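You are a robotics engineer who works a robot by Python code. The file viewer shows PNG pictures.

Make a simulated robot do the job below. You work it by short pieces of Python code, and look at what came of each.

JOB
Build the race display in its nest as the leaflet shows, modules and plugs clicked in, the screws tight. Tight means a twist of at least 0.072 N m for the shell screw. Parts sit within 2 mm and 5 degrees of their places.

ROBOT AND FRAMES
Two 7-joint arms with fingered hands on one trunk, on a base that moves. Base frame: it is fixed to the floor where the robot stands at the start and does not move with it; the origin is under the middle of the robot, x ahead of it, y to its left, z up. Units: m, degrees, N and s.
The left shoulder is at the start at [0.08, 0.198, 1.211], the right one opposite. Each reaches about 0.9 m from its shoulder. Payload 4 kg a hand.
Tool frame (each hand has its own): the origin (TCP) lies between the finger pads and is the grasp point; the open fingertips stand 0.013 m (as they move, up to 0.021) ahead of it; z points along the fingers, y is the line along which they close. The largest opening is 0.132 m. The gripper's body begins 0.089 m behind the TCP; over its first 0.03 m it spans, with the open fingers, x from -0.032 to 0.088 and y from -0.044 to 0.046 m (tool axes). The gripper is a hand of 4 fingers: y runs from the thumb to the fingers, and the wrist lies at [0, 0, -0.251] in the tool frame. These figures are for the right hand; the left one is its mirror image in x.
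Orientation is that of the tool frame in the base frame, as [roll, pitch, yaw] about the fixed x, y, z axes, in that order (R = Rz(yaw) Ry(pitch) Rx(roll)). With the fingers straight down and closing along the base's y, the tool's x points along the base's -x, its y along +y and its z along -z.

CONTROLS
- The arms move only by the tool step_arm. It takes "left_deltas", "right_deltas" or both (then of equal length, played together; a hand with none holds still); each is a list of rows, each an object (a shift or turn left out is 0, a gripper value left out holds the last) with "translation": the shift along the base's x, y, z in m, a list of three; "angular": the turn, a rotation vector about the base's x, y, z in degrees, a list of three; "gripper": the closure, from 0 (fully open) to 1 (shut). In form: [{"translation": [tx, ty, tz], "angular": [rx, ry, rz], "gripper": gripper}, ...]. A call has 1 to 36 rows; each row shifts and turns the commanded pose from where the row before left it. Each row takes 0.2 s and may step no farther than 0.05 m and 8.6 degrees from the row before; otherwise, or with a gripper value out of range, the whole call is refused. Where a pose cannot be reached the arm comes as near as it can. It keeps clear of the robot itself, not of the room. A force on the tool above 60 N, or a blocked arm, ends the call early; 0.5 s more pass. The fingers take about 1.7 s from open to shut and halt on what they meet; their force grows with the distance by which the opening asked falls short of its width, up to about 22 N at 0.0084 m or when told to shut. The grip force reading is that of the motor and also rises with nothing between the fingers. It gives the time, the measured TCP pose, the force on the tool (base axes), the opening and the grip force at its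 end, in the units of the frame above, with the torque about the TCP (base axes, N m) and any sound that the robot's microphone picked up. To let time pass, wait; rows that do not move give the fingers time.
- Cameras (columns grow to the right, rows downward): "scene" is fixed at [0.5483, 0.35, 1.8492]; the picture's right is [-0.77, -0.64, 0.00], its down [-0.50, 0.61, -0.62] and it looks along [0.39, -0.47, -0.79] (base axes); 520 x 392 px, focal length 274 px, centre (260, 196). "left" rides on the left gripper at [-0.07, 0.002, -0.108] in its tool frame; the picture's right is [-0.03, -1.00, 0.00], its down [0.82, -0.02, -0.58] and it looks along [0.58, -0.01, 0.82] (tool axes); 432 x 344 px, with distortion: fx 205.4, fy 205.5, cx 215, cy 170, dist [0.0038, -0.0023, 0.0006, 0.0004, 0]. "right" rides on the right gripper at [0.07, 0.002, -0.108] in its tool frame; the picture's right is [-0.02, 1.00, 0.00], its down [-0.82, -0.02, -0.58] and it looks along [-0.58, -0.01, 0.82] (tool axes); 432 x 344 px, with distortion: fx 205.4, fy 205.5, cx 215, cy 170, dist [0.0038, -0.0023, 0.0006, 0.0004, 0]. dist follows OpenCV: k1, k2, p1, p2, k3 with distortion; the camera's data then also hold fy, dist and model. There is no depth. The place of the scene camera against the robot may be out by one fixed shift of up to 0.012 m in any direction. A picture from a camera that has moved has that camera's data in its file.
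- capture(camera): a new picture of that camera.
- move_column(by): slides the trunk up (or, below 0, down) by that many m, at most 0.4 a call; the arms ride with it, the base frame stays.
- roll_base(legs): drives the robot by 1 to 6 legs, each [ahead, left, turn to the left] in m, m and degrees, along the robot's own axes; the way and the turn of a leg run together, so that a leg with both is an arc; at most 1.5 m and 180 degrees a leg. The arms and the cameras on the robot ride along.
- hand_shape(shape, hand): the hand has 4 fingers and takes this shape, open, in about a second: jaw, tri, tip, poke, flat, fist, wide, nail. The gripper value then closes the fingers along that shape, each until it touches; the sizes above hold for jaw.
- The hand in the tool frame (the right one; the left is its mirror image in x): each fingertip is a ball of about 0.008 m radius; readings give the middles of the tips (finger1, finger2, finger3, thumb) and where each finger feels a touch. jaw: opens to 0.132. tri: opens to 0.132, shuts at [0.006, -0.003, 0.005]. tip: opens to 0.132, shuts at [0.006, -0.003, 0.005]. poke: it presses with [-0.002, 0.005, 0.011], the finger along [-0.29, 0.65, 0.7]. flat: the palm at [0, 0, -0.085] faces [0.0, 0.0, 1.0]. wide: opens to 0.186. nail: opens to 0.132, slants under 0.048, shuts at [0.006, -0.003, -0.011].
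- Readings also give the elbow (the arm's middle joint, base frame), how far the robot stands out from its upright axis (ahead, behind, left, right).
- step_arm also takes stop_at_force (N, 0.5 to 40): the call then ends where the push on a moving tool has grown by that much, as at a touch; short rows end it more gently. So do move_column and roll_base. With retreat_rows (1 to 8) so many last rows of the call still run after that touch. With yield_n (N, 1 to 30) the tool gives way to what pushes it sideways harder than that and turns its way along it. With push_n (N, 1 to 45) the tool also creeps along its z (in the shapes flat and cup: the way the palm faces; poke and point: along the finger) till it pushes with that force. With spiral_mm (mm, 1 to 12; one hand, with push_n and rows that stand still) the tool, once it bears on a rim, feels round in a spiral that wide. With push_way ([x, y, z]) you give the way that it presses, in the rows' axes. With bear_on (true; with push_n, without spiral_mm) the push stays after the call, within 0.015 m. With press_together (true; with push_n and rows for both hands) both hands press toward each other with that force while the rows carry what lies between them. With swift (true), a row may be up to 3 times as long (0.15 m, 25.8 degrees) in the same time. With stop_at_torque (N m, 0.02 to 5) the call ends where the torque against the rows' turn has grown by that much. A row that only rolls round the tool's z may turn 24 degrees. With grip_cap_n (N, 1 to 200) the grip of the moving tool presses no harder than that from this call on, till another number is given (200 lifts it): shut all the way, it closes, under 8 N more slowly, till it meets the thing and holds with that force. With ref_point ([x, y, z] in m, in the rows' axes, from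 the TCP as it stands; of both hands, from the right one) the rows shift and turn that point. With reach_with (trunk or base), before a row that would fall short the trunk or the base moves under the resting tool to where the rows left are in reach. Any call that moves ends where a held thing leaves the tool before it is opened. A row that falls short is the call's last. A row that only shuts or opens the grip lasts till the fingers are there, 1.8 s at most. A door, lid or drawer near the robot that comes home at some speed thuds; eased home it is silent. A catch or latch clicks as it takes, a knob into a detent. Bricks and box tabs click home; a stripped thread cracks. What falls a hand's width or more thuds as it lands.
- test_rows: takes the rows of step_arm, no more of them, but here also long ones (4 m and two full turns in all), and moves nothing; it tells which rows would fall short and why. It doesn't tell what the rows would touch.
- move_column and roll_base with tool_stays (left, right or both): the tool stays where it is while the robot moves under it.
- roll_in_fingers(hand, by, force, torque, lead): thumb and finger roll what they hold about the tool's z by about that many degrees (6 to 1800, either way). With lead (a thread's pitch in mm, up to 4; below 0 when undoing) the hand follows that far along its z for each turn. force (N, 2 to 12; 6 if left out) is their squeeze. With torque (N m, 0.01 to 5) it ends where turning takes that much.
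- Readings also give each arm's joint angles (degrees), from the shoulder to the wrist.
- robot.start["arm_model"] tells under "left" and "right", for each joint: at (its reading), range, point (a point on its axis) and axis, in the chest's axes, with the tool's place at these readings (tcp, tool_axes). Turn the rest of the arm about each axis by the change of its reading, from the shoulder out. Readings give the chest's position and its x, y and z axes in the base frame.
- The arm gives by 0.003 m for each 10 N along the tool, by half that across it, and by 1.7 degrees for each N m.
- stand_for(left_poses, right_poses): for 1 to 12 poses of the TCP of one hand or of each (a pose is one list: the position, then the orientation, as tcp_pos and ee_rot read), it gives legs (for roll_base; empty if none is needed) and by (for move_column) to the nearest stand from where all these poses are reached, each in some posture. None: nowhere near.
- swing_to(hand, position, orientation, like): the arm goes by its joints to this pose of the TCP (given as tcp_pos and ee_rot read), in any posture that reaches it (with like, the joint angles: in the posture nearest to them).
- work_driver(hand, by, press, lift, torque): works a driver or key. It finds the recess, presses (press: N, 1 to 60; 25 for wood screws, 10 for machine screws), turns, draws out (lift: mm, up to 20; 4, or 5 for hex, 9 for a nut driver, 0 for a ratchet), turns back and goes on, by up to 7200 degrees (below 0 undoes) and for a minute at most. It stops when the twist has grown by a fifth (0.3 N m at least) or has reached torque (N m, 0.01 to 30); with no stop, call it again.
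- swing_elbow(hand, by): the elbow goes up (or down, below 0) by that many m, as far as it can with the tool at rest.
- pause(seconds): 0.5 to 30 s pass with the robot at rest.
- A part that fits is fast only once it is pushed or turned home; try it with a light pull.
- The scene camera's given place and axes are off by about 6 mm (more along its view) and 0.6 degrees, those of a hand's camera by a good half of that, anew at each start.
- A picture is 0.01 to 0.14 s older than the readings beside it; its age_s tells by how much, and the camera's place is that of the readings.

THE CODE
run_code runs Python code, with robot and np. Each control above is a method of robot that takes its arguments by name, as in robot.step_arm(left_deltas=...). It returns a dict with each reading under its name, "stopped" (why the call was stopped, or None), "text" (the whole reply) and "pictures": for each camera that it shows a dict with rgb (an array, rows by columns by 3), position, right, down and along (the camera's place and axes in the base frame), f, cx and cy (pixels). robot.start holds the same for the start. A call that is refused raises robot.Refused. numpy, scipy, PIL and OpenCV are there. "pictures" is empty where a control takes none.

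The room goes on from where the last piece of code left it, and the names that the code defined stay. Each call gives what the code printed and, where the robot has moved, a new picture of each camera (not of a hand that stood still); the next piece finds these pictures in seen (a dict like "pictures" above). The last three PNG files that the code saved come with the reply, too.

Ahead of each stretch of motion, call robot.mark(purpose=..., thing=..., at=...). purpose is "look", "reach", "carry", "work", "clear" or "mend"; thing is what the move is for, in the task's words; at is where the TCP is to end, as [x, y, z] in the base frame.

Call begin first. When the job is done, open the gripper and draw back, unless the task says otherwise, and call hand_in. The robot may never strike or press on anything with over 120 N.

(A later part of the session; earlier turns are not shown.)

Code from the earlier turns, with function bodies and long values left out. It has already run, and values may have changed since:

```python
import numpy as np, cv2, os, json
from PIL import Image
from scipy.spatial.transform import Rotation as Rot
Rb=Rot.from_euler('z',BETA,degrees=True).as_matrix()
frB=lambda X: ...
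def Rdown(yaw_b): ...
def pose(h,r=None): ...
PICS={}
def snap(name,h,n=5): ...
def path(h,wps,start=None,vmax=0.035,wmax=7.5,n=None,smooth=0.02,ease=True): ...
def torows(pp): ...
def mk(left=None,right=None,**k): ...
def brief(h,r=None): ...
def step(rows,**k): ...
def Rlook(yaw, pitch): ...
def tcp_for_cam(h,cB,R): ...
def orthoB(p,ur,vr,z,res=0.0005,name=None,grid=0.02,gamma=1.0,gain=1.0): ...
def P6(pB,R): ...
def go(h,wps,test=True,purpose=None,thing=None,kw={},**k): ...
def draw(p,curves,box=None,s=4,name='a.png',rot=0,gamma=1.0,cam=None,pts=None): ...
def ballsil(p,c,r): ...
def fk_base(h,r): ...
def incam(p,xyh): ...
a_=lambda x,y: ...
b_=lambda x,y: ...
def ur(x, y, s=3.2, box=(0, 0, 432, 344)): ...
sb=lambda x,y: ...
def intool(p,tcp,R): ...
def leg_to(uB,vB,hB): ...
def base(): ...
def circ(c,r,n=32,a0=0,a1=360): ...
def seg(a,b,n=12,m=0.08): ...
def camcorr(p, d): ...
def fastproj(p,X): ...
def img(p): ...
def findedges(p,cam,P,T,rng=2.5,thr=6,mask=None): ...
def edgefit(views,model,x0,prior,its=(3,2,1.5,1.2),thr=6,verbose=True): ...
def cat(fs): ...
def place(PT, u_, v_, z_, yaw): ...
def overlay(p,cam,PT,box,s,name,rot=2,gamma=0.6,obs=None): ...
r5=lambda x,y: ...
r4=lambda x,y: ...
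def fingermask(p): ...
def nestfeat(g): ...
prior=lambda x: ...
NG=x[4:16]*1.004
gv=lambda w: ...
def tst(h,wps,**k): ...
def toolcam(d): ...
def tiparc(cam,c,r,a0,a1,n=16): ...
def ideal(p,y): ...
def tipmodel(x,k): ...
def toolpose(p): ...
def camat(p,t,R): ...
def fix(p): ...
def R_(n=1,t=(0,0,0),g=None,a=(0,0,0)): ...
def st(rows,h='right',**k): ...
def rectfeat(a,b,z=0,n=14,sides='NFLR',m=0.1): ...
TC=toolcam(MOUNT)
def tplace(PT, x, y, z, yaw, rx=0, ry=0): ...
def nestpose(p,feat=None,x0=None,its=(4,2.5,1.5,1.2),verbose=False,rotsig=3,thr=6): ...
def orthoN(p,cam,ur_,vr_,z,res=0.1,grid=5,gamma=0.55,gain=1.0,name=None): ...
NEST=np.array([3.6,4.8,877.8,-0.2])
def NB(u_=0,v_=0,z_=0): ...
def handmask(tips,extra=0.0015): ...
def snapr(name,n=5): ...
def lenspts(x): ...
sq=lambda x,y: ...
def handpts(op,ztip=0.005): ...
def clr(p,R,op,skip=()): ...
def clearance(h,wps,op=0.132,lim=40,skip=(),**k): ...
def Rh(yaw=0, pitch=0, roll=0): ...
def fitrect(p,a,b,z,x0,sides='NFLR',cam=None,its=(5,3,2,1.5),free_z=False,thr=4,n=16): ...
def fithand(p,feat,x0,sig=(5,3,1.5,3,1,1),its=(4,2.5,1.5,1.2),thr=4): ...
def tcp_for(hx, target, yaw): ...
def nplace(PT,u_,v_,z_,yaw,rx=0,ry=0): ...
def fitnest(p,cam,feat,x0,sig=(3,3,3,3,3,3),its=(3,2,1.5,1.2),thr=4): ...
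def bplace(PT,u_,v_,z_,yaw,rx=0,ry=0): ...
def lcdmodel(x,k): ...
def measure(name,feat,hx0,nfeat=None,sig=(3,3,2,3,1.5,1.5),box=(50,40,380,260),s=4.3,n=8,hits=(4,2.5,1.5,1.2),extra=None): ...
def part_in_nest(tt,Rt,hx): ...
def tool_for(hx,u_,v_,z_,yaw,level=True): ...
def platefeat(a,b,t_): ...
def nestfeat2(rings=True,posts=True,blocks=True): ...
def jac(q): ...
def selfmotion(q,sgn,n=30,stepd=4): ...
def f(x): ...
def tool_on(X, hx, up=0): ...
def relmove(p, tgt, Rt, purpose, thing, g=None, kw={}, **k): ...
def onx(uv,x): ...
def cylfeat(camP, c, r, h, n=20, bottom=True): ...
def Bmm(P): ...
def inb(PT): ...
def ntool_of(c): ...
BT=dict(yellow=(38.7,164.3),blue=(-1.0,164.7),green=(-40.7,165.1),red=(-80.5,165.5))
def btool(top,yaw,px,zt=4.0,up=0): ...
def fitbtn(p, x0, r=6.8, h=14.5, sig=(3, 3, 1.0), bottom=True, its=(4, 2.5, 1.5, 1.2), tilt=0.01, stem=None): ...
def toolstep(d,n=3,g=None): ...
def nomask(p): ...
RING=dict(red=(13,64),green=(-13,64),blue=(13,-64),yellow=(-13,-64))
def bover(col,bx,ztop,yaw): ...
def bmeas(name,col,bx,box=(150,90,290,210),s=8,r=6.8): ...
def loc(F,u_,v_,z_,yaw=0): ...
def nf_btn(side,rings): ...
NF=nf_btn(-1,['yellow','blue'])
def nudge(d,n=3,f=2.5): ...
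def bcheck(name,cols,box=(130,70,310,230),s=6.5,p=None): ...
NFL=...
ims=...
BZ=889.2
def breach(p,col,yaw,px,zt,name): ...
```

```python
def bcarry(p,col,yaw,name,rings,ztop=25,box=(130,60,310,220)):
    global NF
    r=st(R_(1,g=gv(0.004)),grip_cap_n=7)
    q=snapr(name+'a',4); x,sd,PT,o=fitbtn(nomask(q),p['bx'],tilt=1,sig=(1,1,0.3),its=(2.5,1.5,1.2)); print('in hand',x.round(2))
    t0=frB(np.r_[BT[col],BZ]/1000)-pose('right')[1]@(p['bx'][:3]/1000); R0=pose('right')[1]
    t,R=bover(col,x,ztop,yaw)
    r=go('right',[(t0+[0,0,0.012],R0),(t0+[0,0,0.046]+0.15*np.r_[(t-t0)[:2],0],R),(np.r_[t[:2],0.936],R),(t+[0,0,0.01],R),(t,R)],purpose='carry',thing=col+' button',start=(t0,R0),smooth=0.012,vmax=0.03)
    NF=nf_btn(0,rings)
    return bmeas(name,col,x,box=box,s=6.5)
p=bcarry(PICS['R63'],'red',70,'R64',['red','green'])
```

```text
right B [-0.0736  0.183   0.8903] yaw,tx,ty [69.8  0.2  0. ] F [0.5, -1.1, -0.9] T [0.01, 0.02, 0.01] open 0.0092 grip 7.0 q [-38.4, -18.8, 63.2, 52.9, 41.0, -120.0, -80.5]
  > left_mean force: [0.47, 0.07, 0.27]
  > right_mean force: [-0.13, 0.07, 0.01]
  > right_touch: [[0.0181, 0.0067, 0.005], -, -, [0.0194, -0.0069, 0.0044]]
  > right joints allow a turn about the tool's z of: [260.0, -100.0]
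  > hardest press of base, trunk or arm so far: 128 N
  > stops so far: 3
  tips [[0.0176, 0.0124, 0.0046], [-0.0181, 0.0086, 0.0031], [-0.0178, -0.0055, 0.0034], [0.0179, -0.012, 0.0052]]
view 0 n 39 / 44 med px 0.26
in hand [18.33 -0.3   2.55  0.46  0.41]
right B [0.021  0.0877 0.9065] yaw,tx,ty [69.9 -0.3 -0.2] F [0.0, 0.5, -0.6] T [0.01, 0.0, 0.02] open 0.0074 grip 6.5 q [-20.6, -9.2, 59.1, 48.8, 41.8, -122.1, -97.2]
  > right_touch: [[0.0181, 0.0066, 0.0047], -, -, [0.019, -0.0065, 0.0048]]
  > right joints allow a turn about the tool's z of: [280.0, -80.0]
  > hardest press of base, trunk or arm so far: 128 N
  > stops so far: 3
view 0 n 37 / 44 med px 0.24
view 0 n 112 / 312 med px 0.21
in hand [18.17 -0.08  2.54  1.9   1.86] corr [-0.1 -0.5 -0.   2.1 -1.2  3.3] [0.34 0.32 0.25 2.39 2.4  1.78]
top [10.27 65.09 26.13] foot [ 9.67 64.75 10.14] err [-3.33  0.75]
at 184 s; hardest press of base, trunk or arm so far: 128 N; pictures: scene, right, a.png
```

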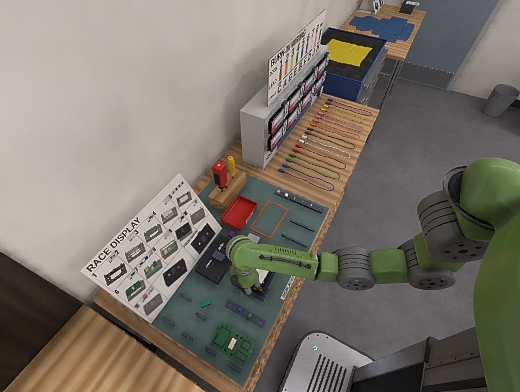

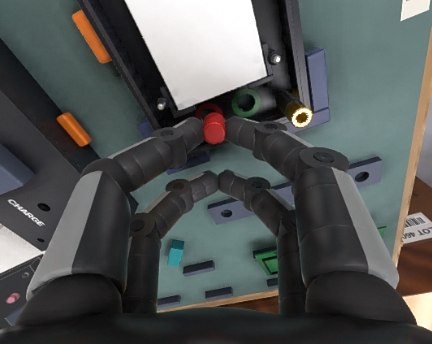

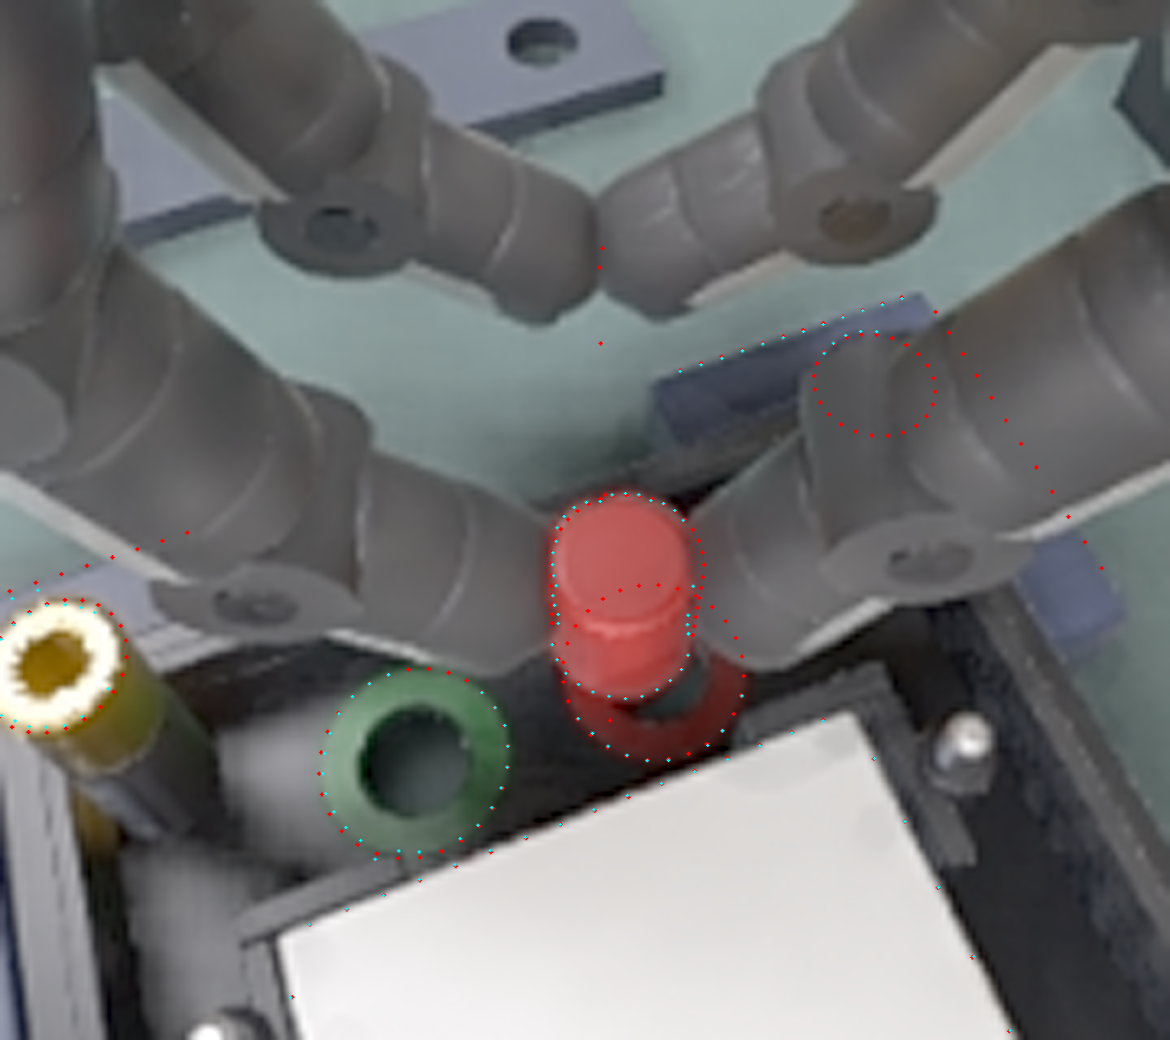

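```python
r=nudge([3.0,-0.7,-5.5])
p=bmeas('R65','red',p['bx'],box=(150,80,290,190),s=8)
```

```text
right B [0.0246 0.0867 0.8999] yaw,tx,ty [69.9 -0.3 -0.2] F [0.8, -0.8, 0.2] T [0.0, -0.01, 0.0] open 0.0074 grip 7.2 q [-20.4, -8.0, 57.7, 48.2, 41.0, -120.8, -98.1]
  > right_touch: [[0.0186, 0.0079, 0.0061], -, -, [0.0192, -0.0065, 0.0046]]
  > right joints allow a turn about the tool's z of: [280.0, -80.0]
  > hardest press of base, trunk or arm so far: 128 N
  > stops so far: 3
  tips [[0.0176, 0.0124, 0.0046], [-0.018, 0.008, 0.0025], [-0.0177, -0.0035, 0.0031], [0.0179, -0.012, 0.0052]]
view 0 n 39 / 44 med px 0.19
view 0 n 113 / 312 med px 0.20
in hand [18.08 -0.12  2.59  1.97  2.02] corr [-0.8 -0.1  0.4  1.4 -2.   4.1] [0.32 0.29 0.22 2.33 2.27 1.61]
top [13.88 64.66 20.3 ] foot [13.27 64.25  4.32] err [0.27 0.25]
at 185 s; hardest press of base, trunk or arm so far: 128 N; pictures: scene, right, a.png
```

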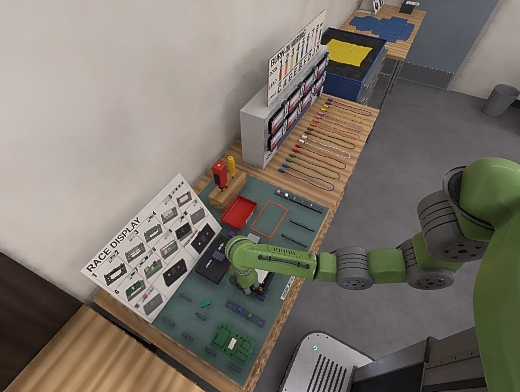

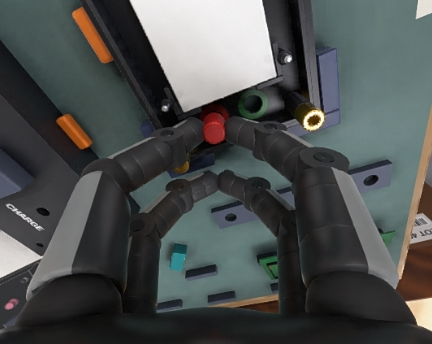

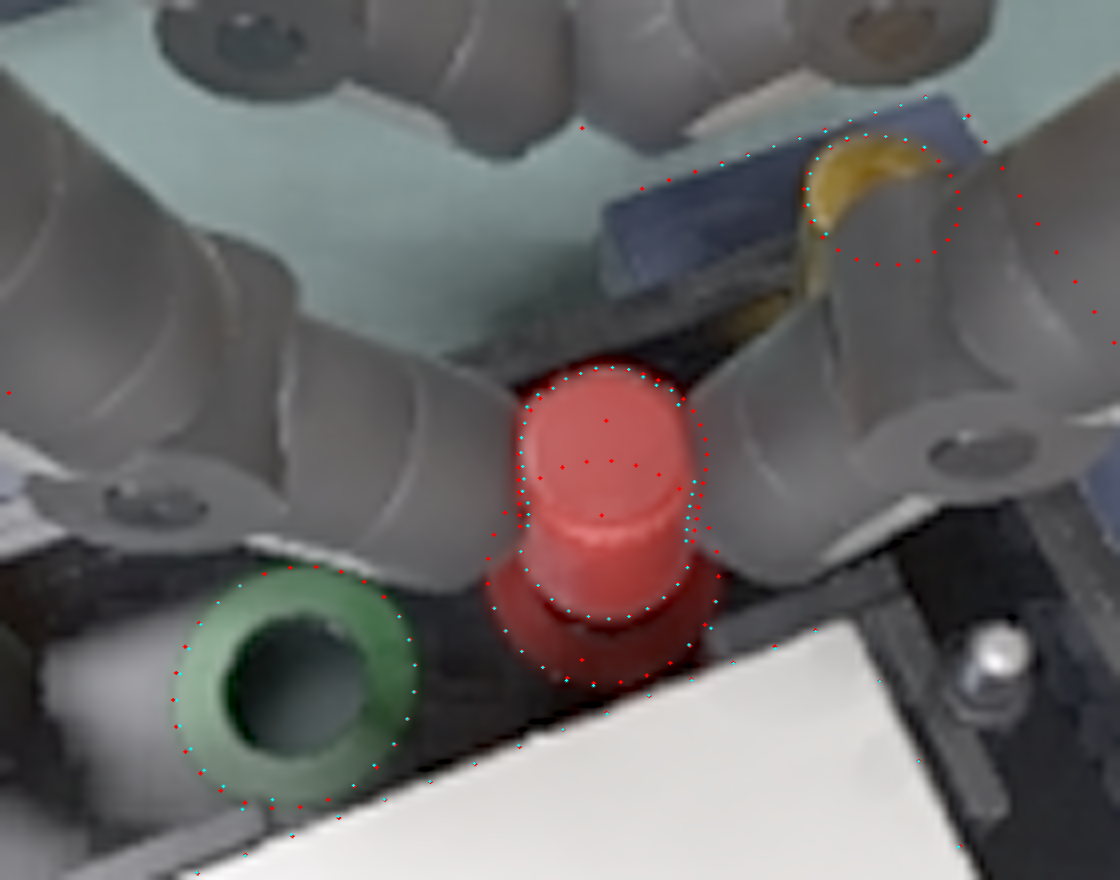

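```python
r=nudge([-0.35,-0.25,-3.2],f=2)
p=bmeas('R66','red',p['bx'],box=(150,80,290,190),s=8)
```

```text
STOPPED: stopped in row 3 (right hand): the force on the tool changed by as much as was asked; the commanded pose now lies on the row's line, as far along as the tool got
right B [0.0251 0.087  0.8985] yaw,tx,ty [69.9 -0.3 -0.2] F [-0.4, -1.7, 0.6] T [0.0, 0.03, 0.04] open 0.008 grip 7.7 q [-20.4, -7.8, 57.4, 48.1, 40.8, -120.4, -98.4]
  > right_touch: [[0.0169, 0.0094, 0.006], -, -, [0.0194, -0.007, 0.0053]]
  > right joints allow a turn about the tool's z of: [280.0, -80.0]
  > hardest press of base, trunk or arm so far: 128 N
  > stops so far: 3
  > stopped in row 3 (right hand): the force on the tool changed by as much as was asked; the commanded pose now lies on the row's line, as far along as the tool got
  tips [[0.0176, 0.0124, 0.0046], [-0.018, 0.008, 0.0025], [-0.0177, -0.0035, 0.0031], [0.0179, -0.012, 0.0052]]
view 0 n 37 / 44 med px 0.17
view 0 n 101 / 312 med px 0.23
in hand [17.86 -0.15  2.6   1.73  2.73] corr [-0.8 -1.1  0.1  1.2 -1.2  1.3] [0.32 0.31 0.22 2.59 2.39 1.63]
top [14.3  64.4  18.02] foot [13.65 63.79  2.04] err [ 0.65 -0.21]
at 186 s; hardest press of base, trunk or arm so far: 128 N; pictures: scene, a.png
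```

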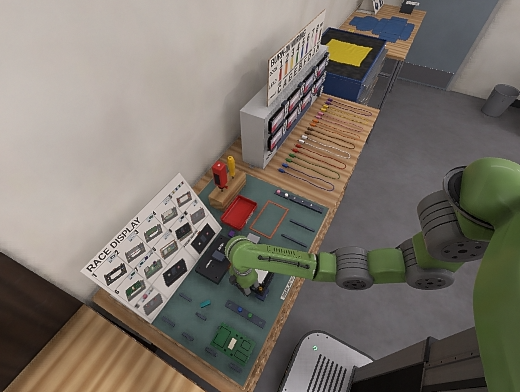

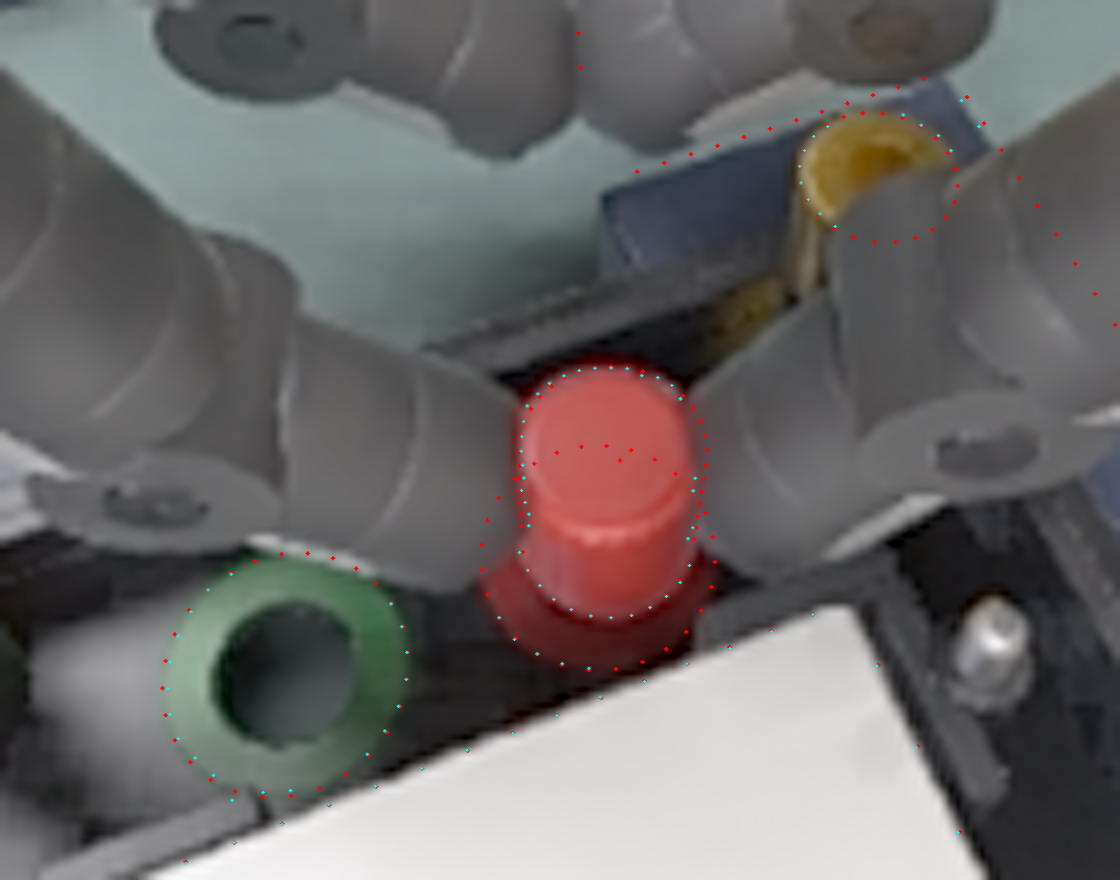

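```python
r=st(R_(2,(-0.00035,0.00005,0)))
p=bmeas('R67','red',p['bx'],box=(150,80,290,190),s=8)
def brelease(col):
    robot.mark(purpose='clear',thing=col+' button',at=[float(x) for x in pose('right')[0]+[0,0,0.038]])
    st(R_(1,g=gv(0.0175)))
    st(R_(1,(0,0,0.004))+R_(1,(0,0,0.011),g=gv(0.0225))+R_(1,(0,0,0.015))+R_(1,(0,0,0.008)))
if np.abs(p['err']).max()<0.55:
    brelease('red'); p=bcheck('R68',['red'],box=(130,30,310,190))
```

```text
right B [0.0231 0.088  0.8989] yaw,tx,ty [69.9 -0.3 -0.2] F [0.2, -0.4, 1.1] T [-0.02, -0.03, 0.04] open 0.0086 grip 6.8 q [-20.4, -8.2, 57.5, 48.4, 40.8, -120.3, -98.4]
  > right_touch: [[0.0168, 0.0071, 0.0052], -, -, [0.0202, -0.0075, 0.0043]]
  > right joints allow a turn about the tool's z of: [280.0, -80.0]
  > hardest press of base, trunk or arm so far: 128 N
  > stops so far: 3
  tips [[0.0182, 0.0123, 0.0056], [-0.018, 0.008, 0.0025], [-0.0177, -0.0035, 0.0031], [0.0179, -0.012, 0.0052]]
view 0 n 38 / 44 med px 0.22
view 0 n 100 / 312 med px 0.22
in hand [17.62 -0.37  2.63  1.36  3.17] corr [-0.4 -0.9 -1.3  2.2 -1.3  1.9] [0.3  0.29 0.2  2.45 2.26 1.58]
top [13.47 64.46 17.51] foot [12.9  63.71  1.54] err [-0.1  -0.29]
right B [0.0225 0.0859 0.8962] yaw,tx,ty [70.2 -0.4 -0.1] F [-0.5, -1.2, 1.0] T [-0.03, 0.07, 0.17] open 0.0169 grip 0.2 q [-20.5, -8.1, 57.4, 48.3, 40.8, -120.4, -98.5]
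  > left_mean force: [0.17, 0.24, 0.03]
  > right_mean force: [-0.11, -0.09, 1.12]
  > right_touch: [[0.0112, 0.0171, 0.0059], -, -, [0.0236, -0.0165, 0.0053]]
  > right joints allow a turn about the tool's z of: [280.0, -80.0]
  > hardest press of base, trunk or arm so far: 128 N
  > stops so far: 3
  tips [[0.0175, 0.0146, 0.0044], [-0.0189, 0.0113, 0.0027], [-0.0176, -0.0087, 0.0029], [0.0167, -0.0155, 0.0048]]
right B [0.0241 0.0866 0.9355] yaw,tx,ty [70.  -0.4 -0.2] F [0.1, -0.8, -0.5] T [0.01, -0.03, -0.01] open 0.0233 grip 0.0 q [-20.4, -9.9, 64.0, 48.1, 45.0, -127.6, -94.1]
  > right joints allow a turn about the tool's z of: [270.0, -90.0]
  > hardest press of base, trunk or arm so far: 128 N
  > stops so far: 3
  tips [[0.0179, 0.0198, 0.0049], [-0.0177, 0.0195, 0.0045], [-0.018, -0.0194, 0.0051], [0.018, -0.0204, 0.0049]]
view 0 n 133 / 312 med px 0.30
view 0 n 32 / 32 med px 0.13
red [12.99 64.02 14.66] [0.21 0.43 1.26]
at 190 s; hardest press of base, trunk or arm so far: 128 N; pictures: scene, right, a.png
```

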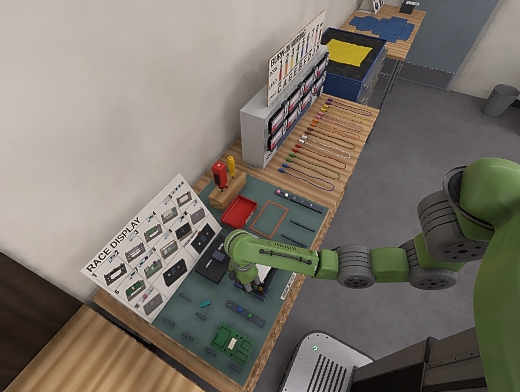

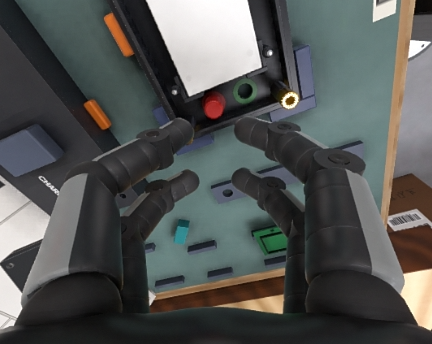

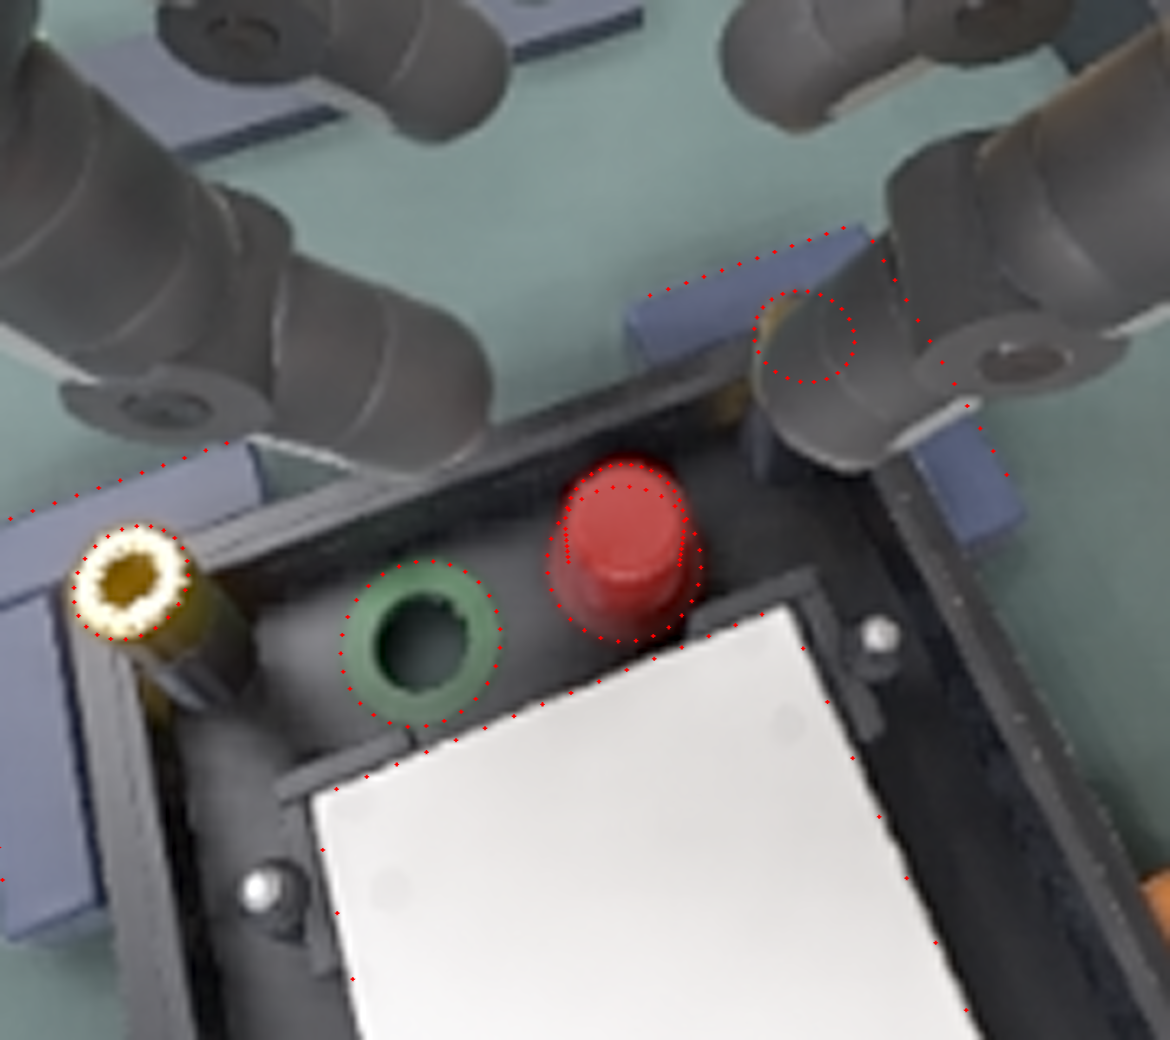

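```python
p=breach(PICS['R68'],'green',112,18,4.6,'R69')
```

```text
right B [-0.0476  0.1826  0.8931] yaw,tx,ty [111.7  -0.1   0.3] F [0.6, -1.0, 1.0] T [0.0, -0.01, -0.01] open 0.0229 grip 0.2 q [-36.1, -11.2, 55.9, 53.8, 42.3, -122.3, -123.3]
  > right joints allow a turn about the tool's z of: [310.0, -50.0]
  > hardest press of base, trunk or arm so far: 128 N
  > stops so far: 3
view 0 n 42 / 44 med px 0.39
[18.1877  0.2636  4.8452  0.     -0.0001] [0.2924 0.1001 0.6021 0.01   0.01  ]
at 193 s; hardest press of base, trunk or arm so far: 128 N; pictures: scene, right, a.png
```

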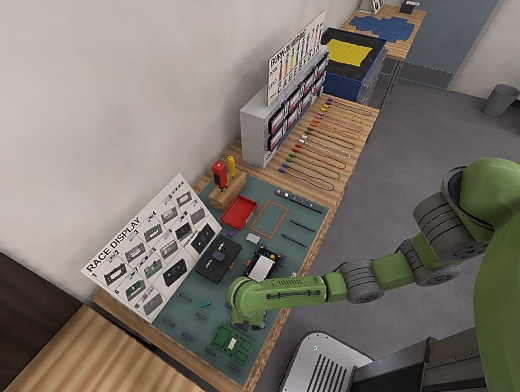

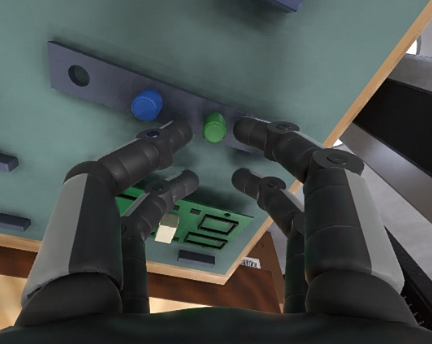

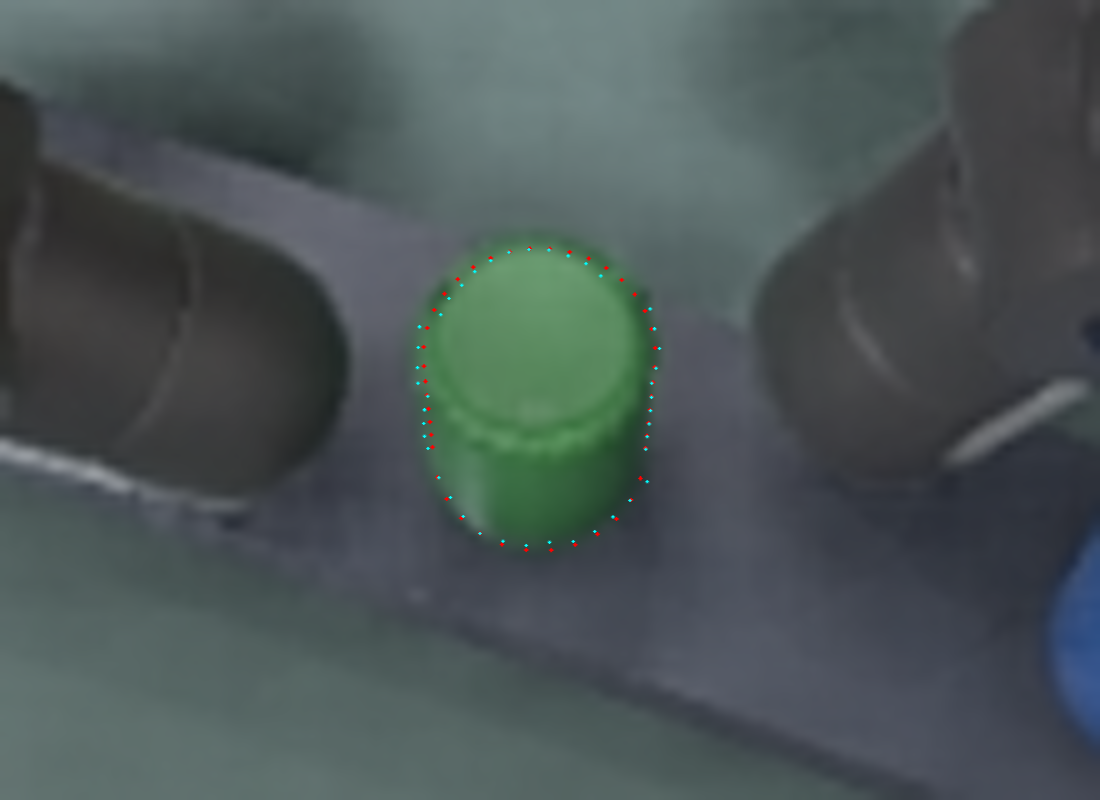

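```python
r=st(R_(2,(0,0,-0.0007)))
q=snapr('R69b',6); x,sd,PT,o=fitbtn(q,[18.2,0.2,3.6],sig=(3,3,0.4)); print(x); q['bx']=x
p=bcarry(q,'green',112,'R70',['green'],ztop=26)
```

```text
right B [-0.0472  0.182   0.8913] yaw,tx,ty [111.6  -0.1   0.2] F [-0.5, -1.2, -0.2] T [-0.01, -0.03, 0.01] open 0.0229 grip 0.1 q [-36.0, -11.2, 55.6, 53.9, 42.0, -121.9, -123.5]
  > right joints allow a turn about the tool's z of: [310.0, -50.0]
  > hardest press of base, trunk or arm so far: 128 N
  > stops so far: 3
  tips [[0.0183, 0.0186, 0.0047], [-0.0177, 0.0195, 0.0045], [-0.018, -0.0194, 0.0051], [0.018, -0.0204, 0.0049]]
view 0 n 40 / 44 med px 0.30
[17.5995 -0.1741  3.6786  0.0001 -0.    ]
right B [-0.0475  0.1819  0.8913] yaw,tx,ty [111.6  -0.1   0.2] F [0.2, 0.2, -1.0] T [0.0, -0.02, 0.0] open 0.0077 grip 6.6 q [-36.0, -11.3, 55.7, 53.9, 42.0, -121.9, -123.5]
  > left_mean force: [0.15, 0.08, 0.07]
  > right_mean force: [0.08, -0.19, 0.25]
  > right_touch: [[0.0189, 0.0071, 0.0049], -, -, [0.0184, -0.0059, 0.0057]]
  > right joints allow a turn about the tool's z of: [310.0, -50.0]
  > hardest press of base, trunk or arm so far: 128 N
  > stops so far: 3
  tips [[0.0175, 0.0134, 0.0043], [-0.0182, 0.0064, 0.0022], [-0.0178, -0.0092, 0.0035], [0.0182, -0.0125, 0.0053]]
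view 0 n 39 / 44 med px 0.36
in hand [17.44 -0.03  3.77  0.8  -0.27]
right B [-0.0165  0.085   0.9075] yaw,tx,ty [112.3  -0.1   0.2] F [0.2, -0.9, -0.1] T [-0.02, 0.0, 0.03] open 0.0067 grip 6.9 q [-21.9, -16.5, 58.9, 59.2, 45.2, -127.1, -135.1]
  > right_touch: [[0.0187, 0.0063, 0.0051], -, -, [0.0178, -0.0057, 0.0062]]
  > right joints allow a turn about the tool's z of: [320.0, -40.0]
  > hardest press of base, trunk or arm so far: 128 N
  > stops so far: 3
view 0 n 38 / 44 med px 0.32
view 0 n 108 / 284 med px 0.35
in hand [16.82 -0.06  3.73  0.75  0.99] corr [-0.  -0.1 -0.6  2.3 -2.  -0.3] [0.32 0.31 0.22 2.21 2.24 1.63]
top [-13.22  64.03  24.74] foot [-13.32  63.7    8.75] err [-0.32 -0.3 ]
at 196 s; hardest press of base, trunk or arm so far: 128 N; pictures: scene, right, a.png
```

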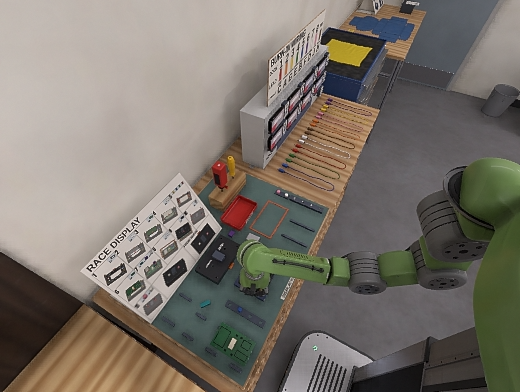

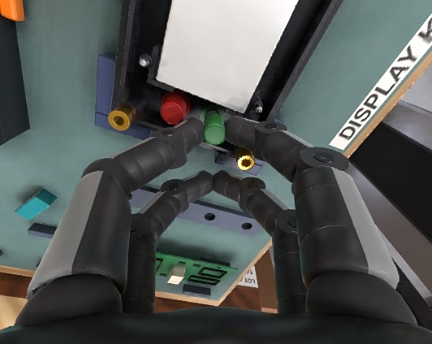

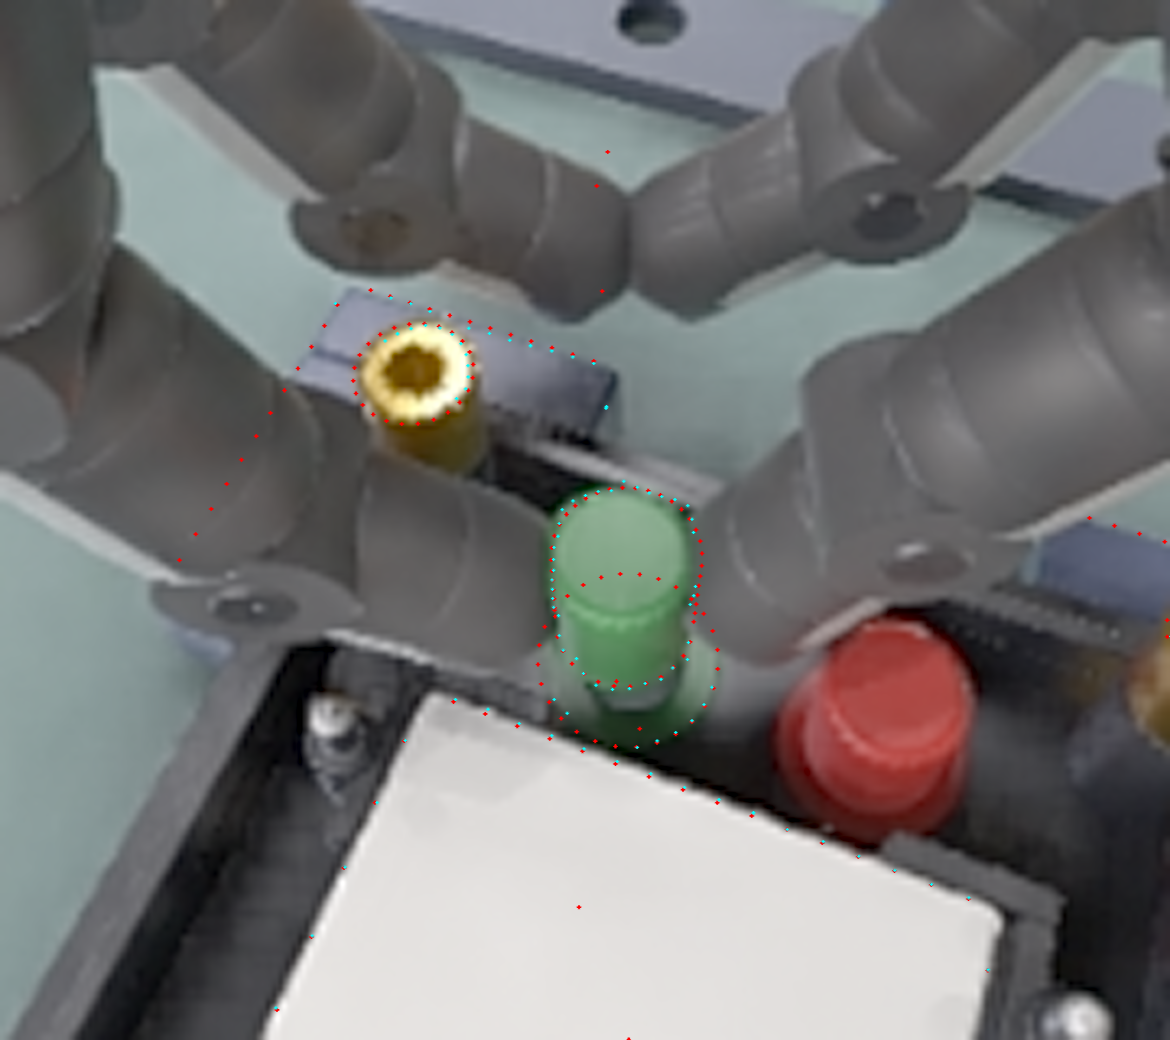

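```python
def cut(F,f): k=f(F[0]); return F[0][k],F[1][k]
NF=cut(NF,lambda P:P[:,1]>-10)
r=nudge([0.25,0.25,-6.5],f=2)
p=bmeas('R71','green',p['bx'],box=(150,80,290,190),s=8)
```

```text
STOPPED: stopped in row 3 (right hand): the force on the tool changed by as much as was asked; the commanded pose now lies on the row's line, as far along as the tool got
right B [-0.0142  0.0855  0.9013] yaw,tx,ty [112.3  -0.    0.1] F [0.4, 0.6, -0.8] T [-0.03, 0.0, 0.01] open 0.0066 grip 7.0 q [-22.1, -16.0, 57.8, 59.0, 44.3, -125.8, -135.7]
  > right_touch: [[0.0182, 0.0083, 0.0059], -, -, [0.0174, -0.0065, 0.0056]]
  > right joints allow a turn about the tool's z of: [320.0, -40.0]
  > hardest press of base, trunk or arm so far: 128 N
  > stops so far: 3
  > stopped in row 3 (right hand): the force on the tool changed by as much as was asked; the commanded pose now lies on the row's line, as far along as the tool got
  tips [[0.0175, 0.0134, 0.0043], [-0.0188, 0.0051, 0.003], [-0.0178, -0.0092, 0.0035], [0.018, -0.0121, 0.006]]
view 0 n 36 / 44 med px 0.33
view 0 n 100 / 160 med px 0.20
in hand [16.72 -0.15  3.71  1.83  2.84] corr [-1.7  0.8 -0.6 -0.8 -0.7 -1.9] [0.29 0.29 0.21 2.37 2.12 1.53]
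top [-12.23  66.05  19.3 ] foot [-12.42  65.09   3.33] err [0.58 1.09]
at 197 s; hardest press of base, trunk or arm so far: 128 N; pictures: scene, right, a.png
```

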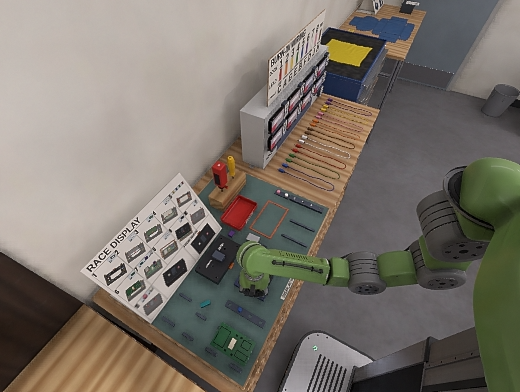

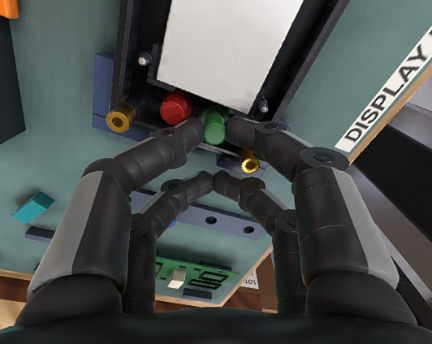

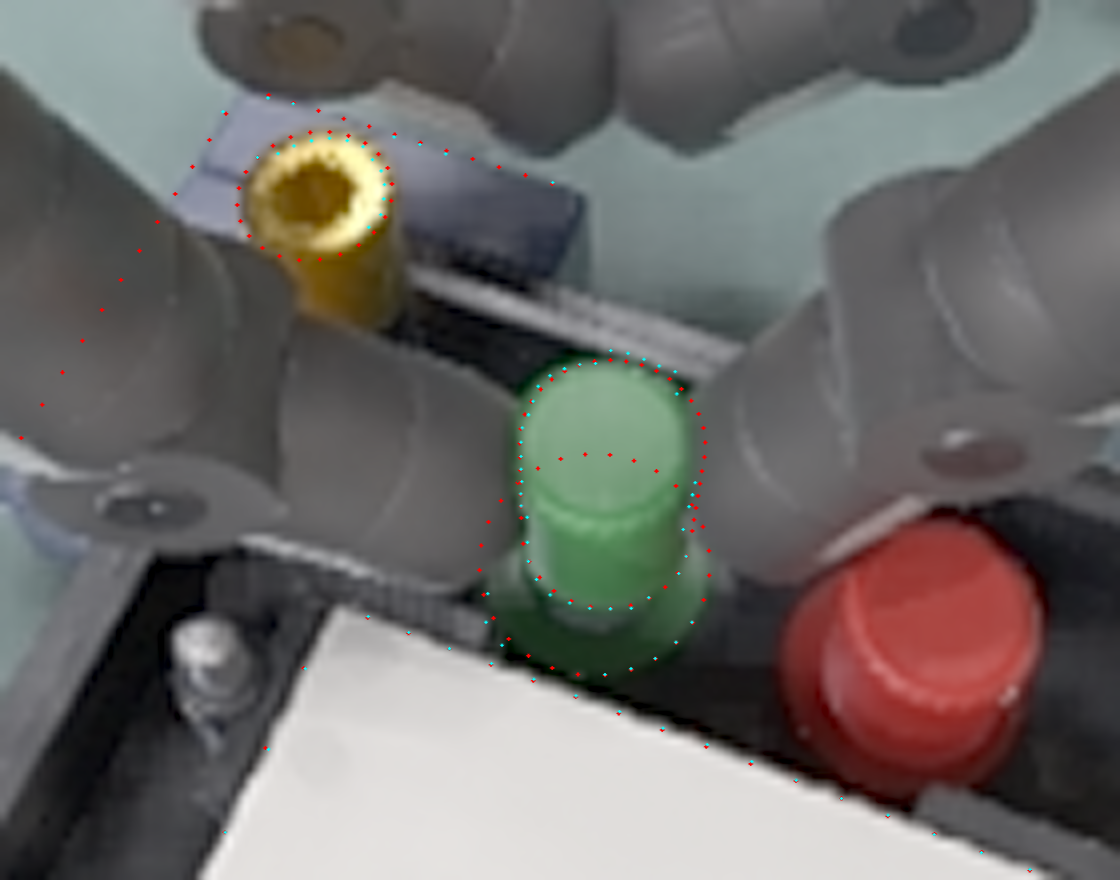

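```python
ref=pose('right')[1]@(p['bx'][:3]/1000)
r=st(R_(2,(-0.0003,-0.0006,0.0),a=(0,0,-1.5)),ref_point=[float(x) for x in ref])
p=bmeas('R72','green',p['bx'],box=(150,80,290,190),s=8)
```

```text
right B [-0.0152  0.0856  0.9009] yaw,tx,ty [109.2   0.1  -0.3] F [-0.5, 1.8, 0.8] T [0.01, -0.01, -0.03] open 0.0065 grip 6.8 q [-21.9, -16.6, 58.3, 59.2, 44.1, -125.4, -133.2]
  > right_touch: [[0.0202, 0.009, 0.0062], -, -, [0.0183, -0.0066, 0.0065]]
  > right joints allow a turn about the tool's z of: [310.0, -40.0]
  > hardest press of base, trunk or arm so far: 128 N
  > stops so far: 3
  tips [[0.0175, 0.0134, 0.0043], [-0.0188, 0.0051, 0.003], [-0.0178, -0.0092, 0.0035], [0.018, -0.0121, 0.006]]
view 0 n 36 / 44 med px 0.27
view 0 n 87 / 160 med px 0.14
in hand [16.75 -0.08  3.77  1.79  3.31] corr [ 0.1  1.2  0.2 -1.8  0.4 -1.6] [0.28 0.31 0.21 2.56 2.17 1.57]
top [-13.07  65.04  19.39] foot [-13.2   64.     3.43] err [-0.2 -0. ]
at 198 s; hardest press of base, trunk or arm so far: 128 N; pictures: scene, right, a.png
```

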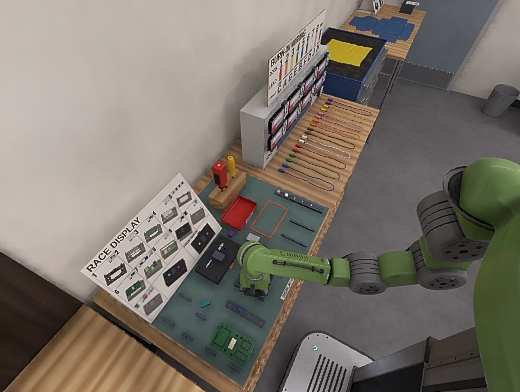

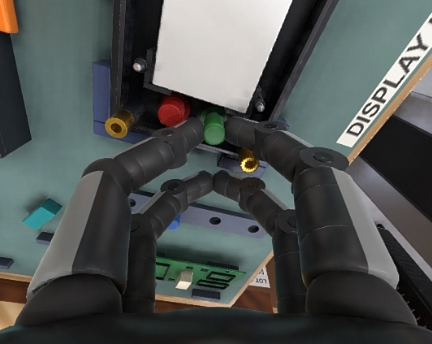

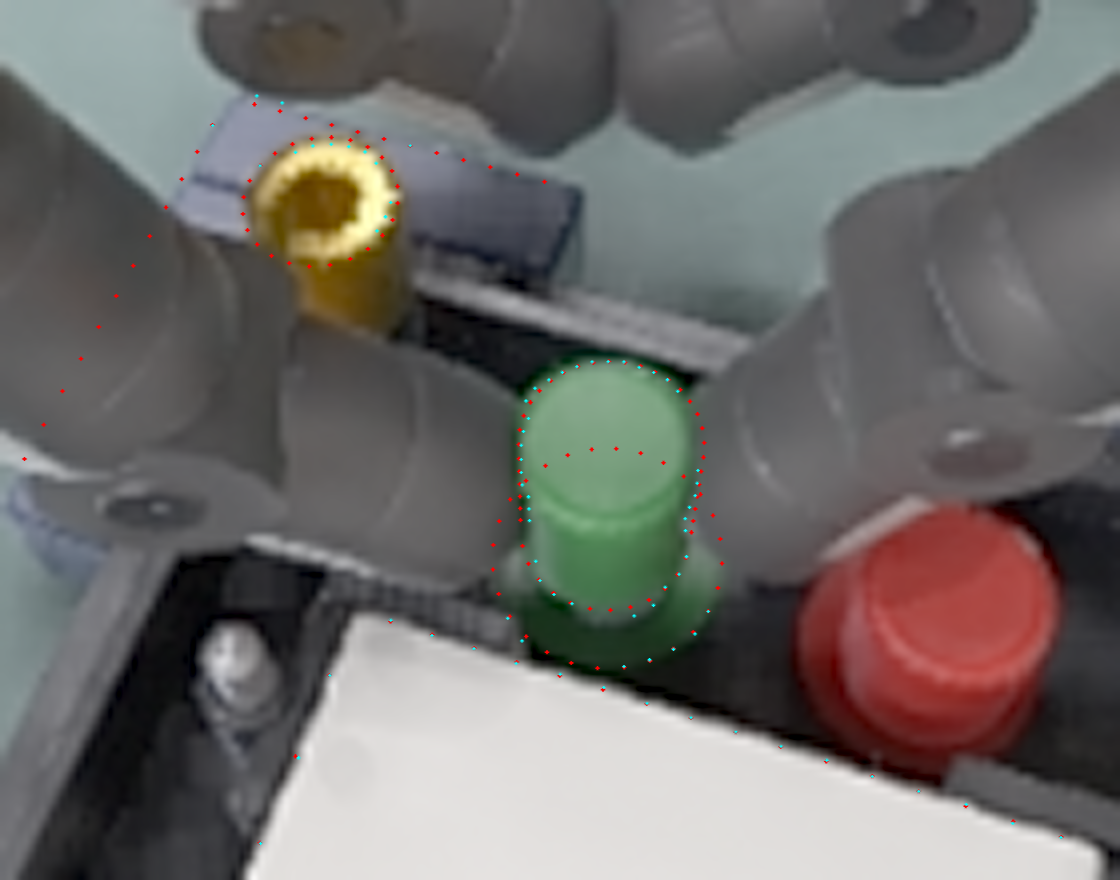

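```python
r=st(R_(2,(0.0,-0.00035,-0.0009)),stop_at_force=4)
p=bmeas('R73','green',p['bx'],box=(150,80,290,190),s=8)
```

```text
right B [-0.0141  0.0844  0.9004] yaw,tx,ty [109.2  -0.   -0.2] F [-0.7, 2.8, 2.8] T [-0.05, -0.05, -0.03] open 0.0066 grip 6.8 q [-21.9, -16.3, 58.0, 59.0, 43.9, -125.2, -133.3]
  > right_touch: [[0.0206, 0.0093, 0.0064], -, -, [0.0188, -0.0069, 0.006]]
  > right joints allow a turn about the tool's z of: [310.0, -40.0]
  > hardest press of base, trunk or arm so far: 128 N
  > stops so far: 3
  tips [[0.0175, 0.0134, 0.0043], [-0.0188, 0.0051, 0.003], [-0.0178, -0.0092, 0.0035], [0.018, -0.0121, 0.006]]
view 0 n 37 / 44 med px 0.25
view 0 n 88 / 160 med px 0.17
in hand [16.67 -0.05  3.8   1.78  3.98] corr [-0.4  1.3 -0.5 -1.5 -0.  -1.5] [0.29 0.31 0.21 2.55 2.18 1.57]
top [-12.89  65.23  18.71] foot [-12.95  63.99   2.76] err [ 0.05 -0.01]
at 199 s; hardest press of base, trunk or arm so far: 128 N; pictures: scene, a.png
```

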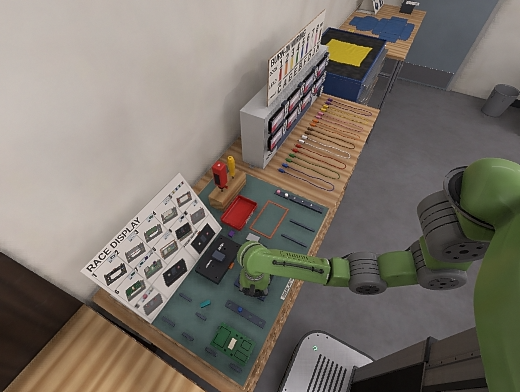

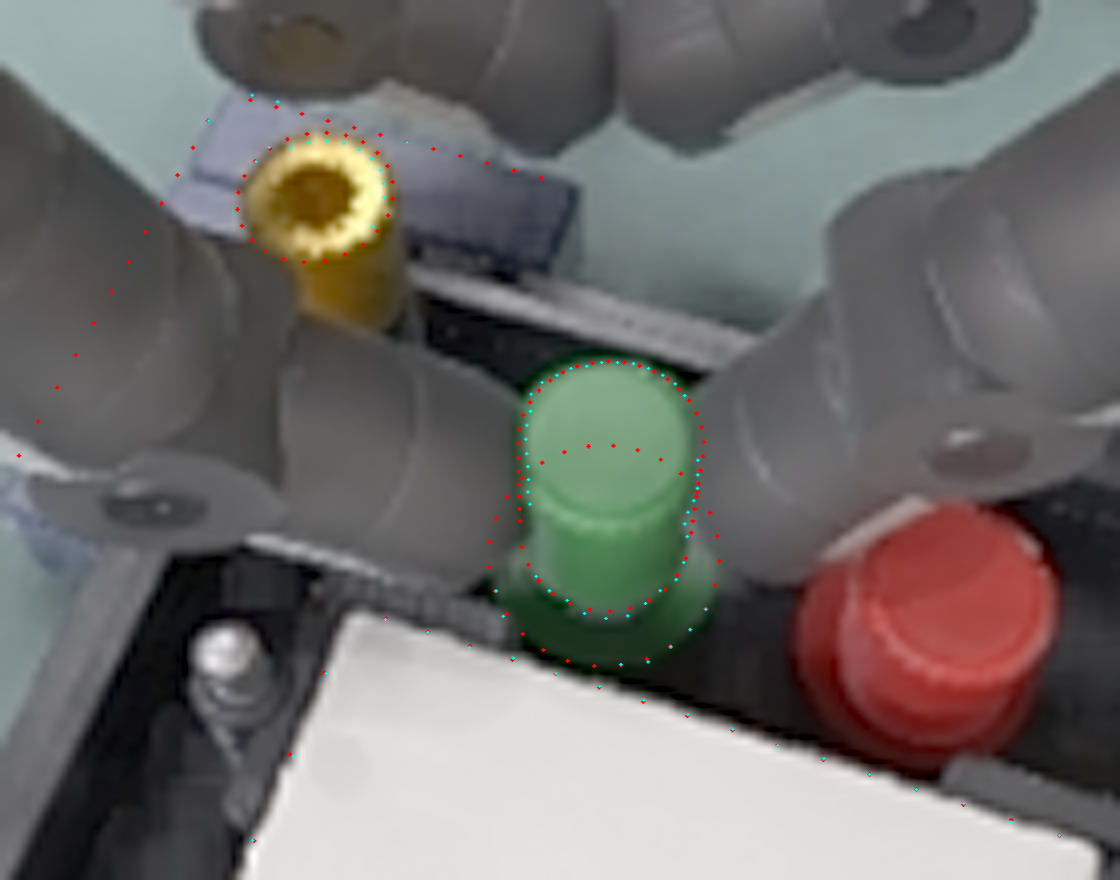

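```python
brelease('green'); NF=cut(nf_btn(0,[]),lambda P:P[:,1]>-10); NF=cat([NF,circ([13,64,0],NG[2],14,190,350),circ([-13,64,0],NG[2],14,190,350)])
p=bcheck('R74',['red','green'],box=(130,30,310,190))
```

```text
right B [-0.0131  0.0853  0.9001] yaw,tx,ty [109.2   0.1  -0.4] F [0.5, 6.3, 2.4] T [0.0, 0.01, -0.03] open 0.0175 grip 0.1 q [-21.7, -16.3, 57.9, 59.1, 43.9, -125.0, -133.6]
  > left_mean force: [0.11, 0.02, 0.2]
  > right_mean force: [-0.49, 4.03, 2.02]
  > right_touch: [[0.0239, 0.0175, 0.0078], -, -, [0.013, -0.021, 0.0092]]
  > right joints allow a turn about the tool's z of: [310.0, -40.0]
  > hardest press of base, trunk or arm so far: 128 N
  > stops so far: 3
  tips [[0.0179, 0.0152, 0.0036], [-0.0179, 0.0097, 0.0035], [-0.0177, -0.0128, 0.0029], [0.0185, -0.0168, 0.0044]]
right B [-0.0136  0.0859  0.9372] yaw,tx,ty [109.2   0.   -0.3] F [-0.2, -0.2, 0.8] T [0.0, 0.01, -0.01] open 0.0215 grip 0.1 q [-21.8, -18.1, 64.6, 58.6, 48.5, -132.3, -128.8]
  > right joints allow a turn about the tool's z of: [310.0, -50.0]
  > hardest press of base, trunk or arm so far: 128 N
  > stops so far: 3
  tips [[0.0183, 0.0205, 0.0054], [-0.0182, 0.0175, 0.0062], [-0.0175, -0.0196, 0.0048], [0.0187, -0.0192, 0.0053]]
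view 0 n 105 / 160 med px 0.18
view 0 n 32 / 32 med px 0.35
red [13.15 63.99 12.39] [0.17 0.47 1.33]
view 0 n 27 / 32 med px 0.22
green [-12.33  64.05  13.99] [0.19 0.5  1.34]
at 202 s; hardest press of base, trunk or arm so far: 128 N; pictures: scene, right, a.png
```

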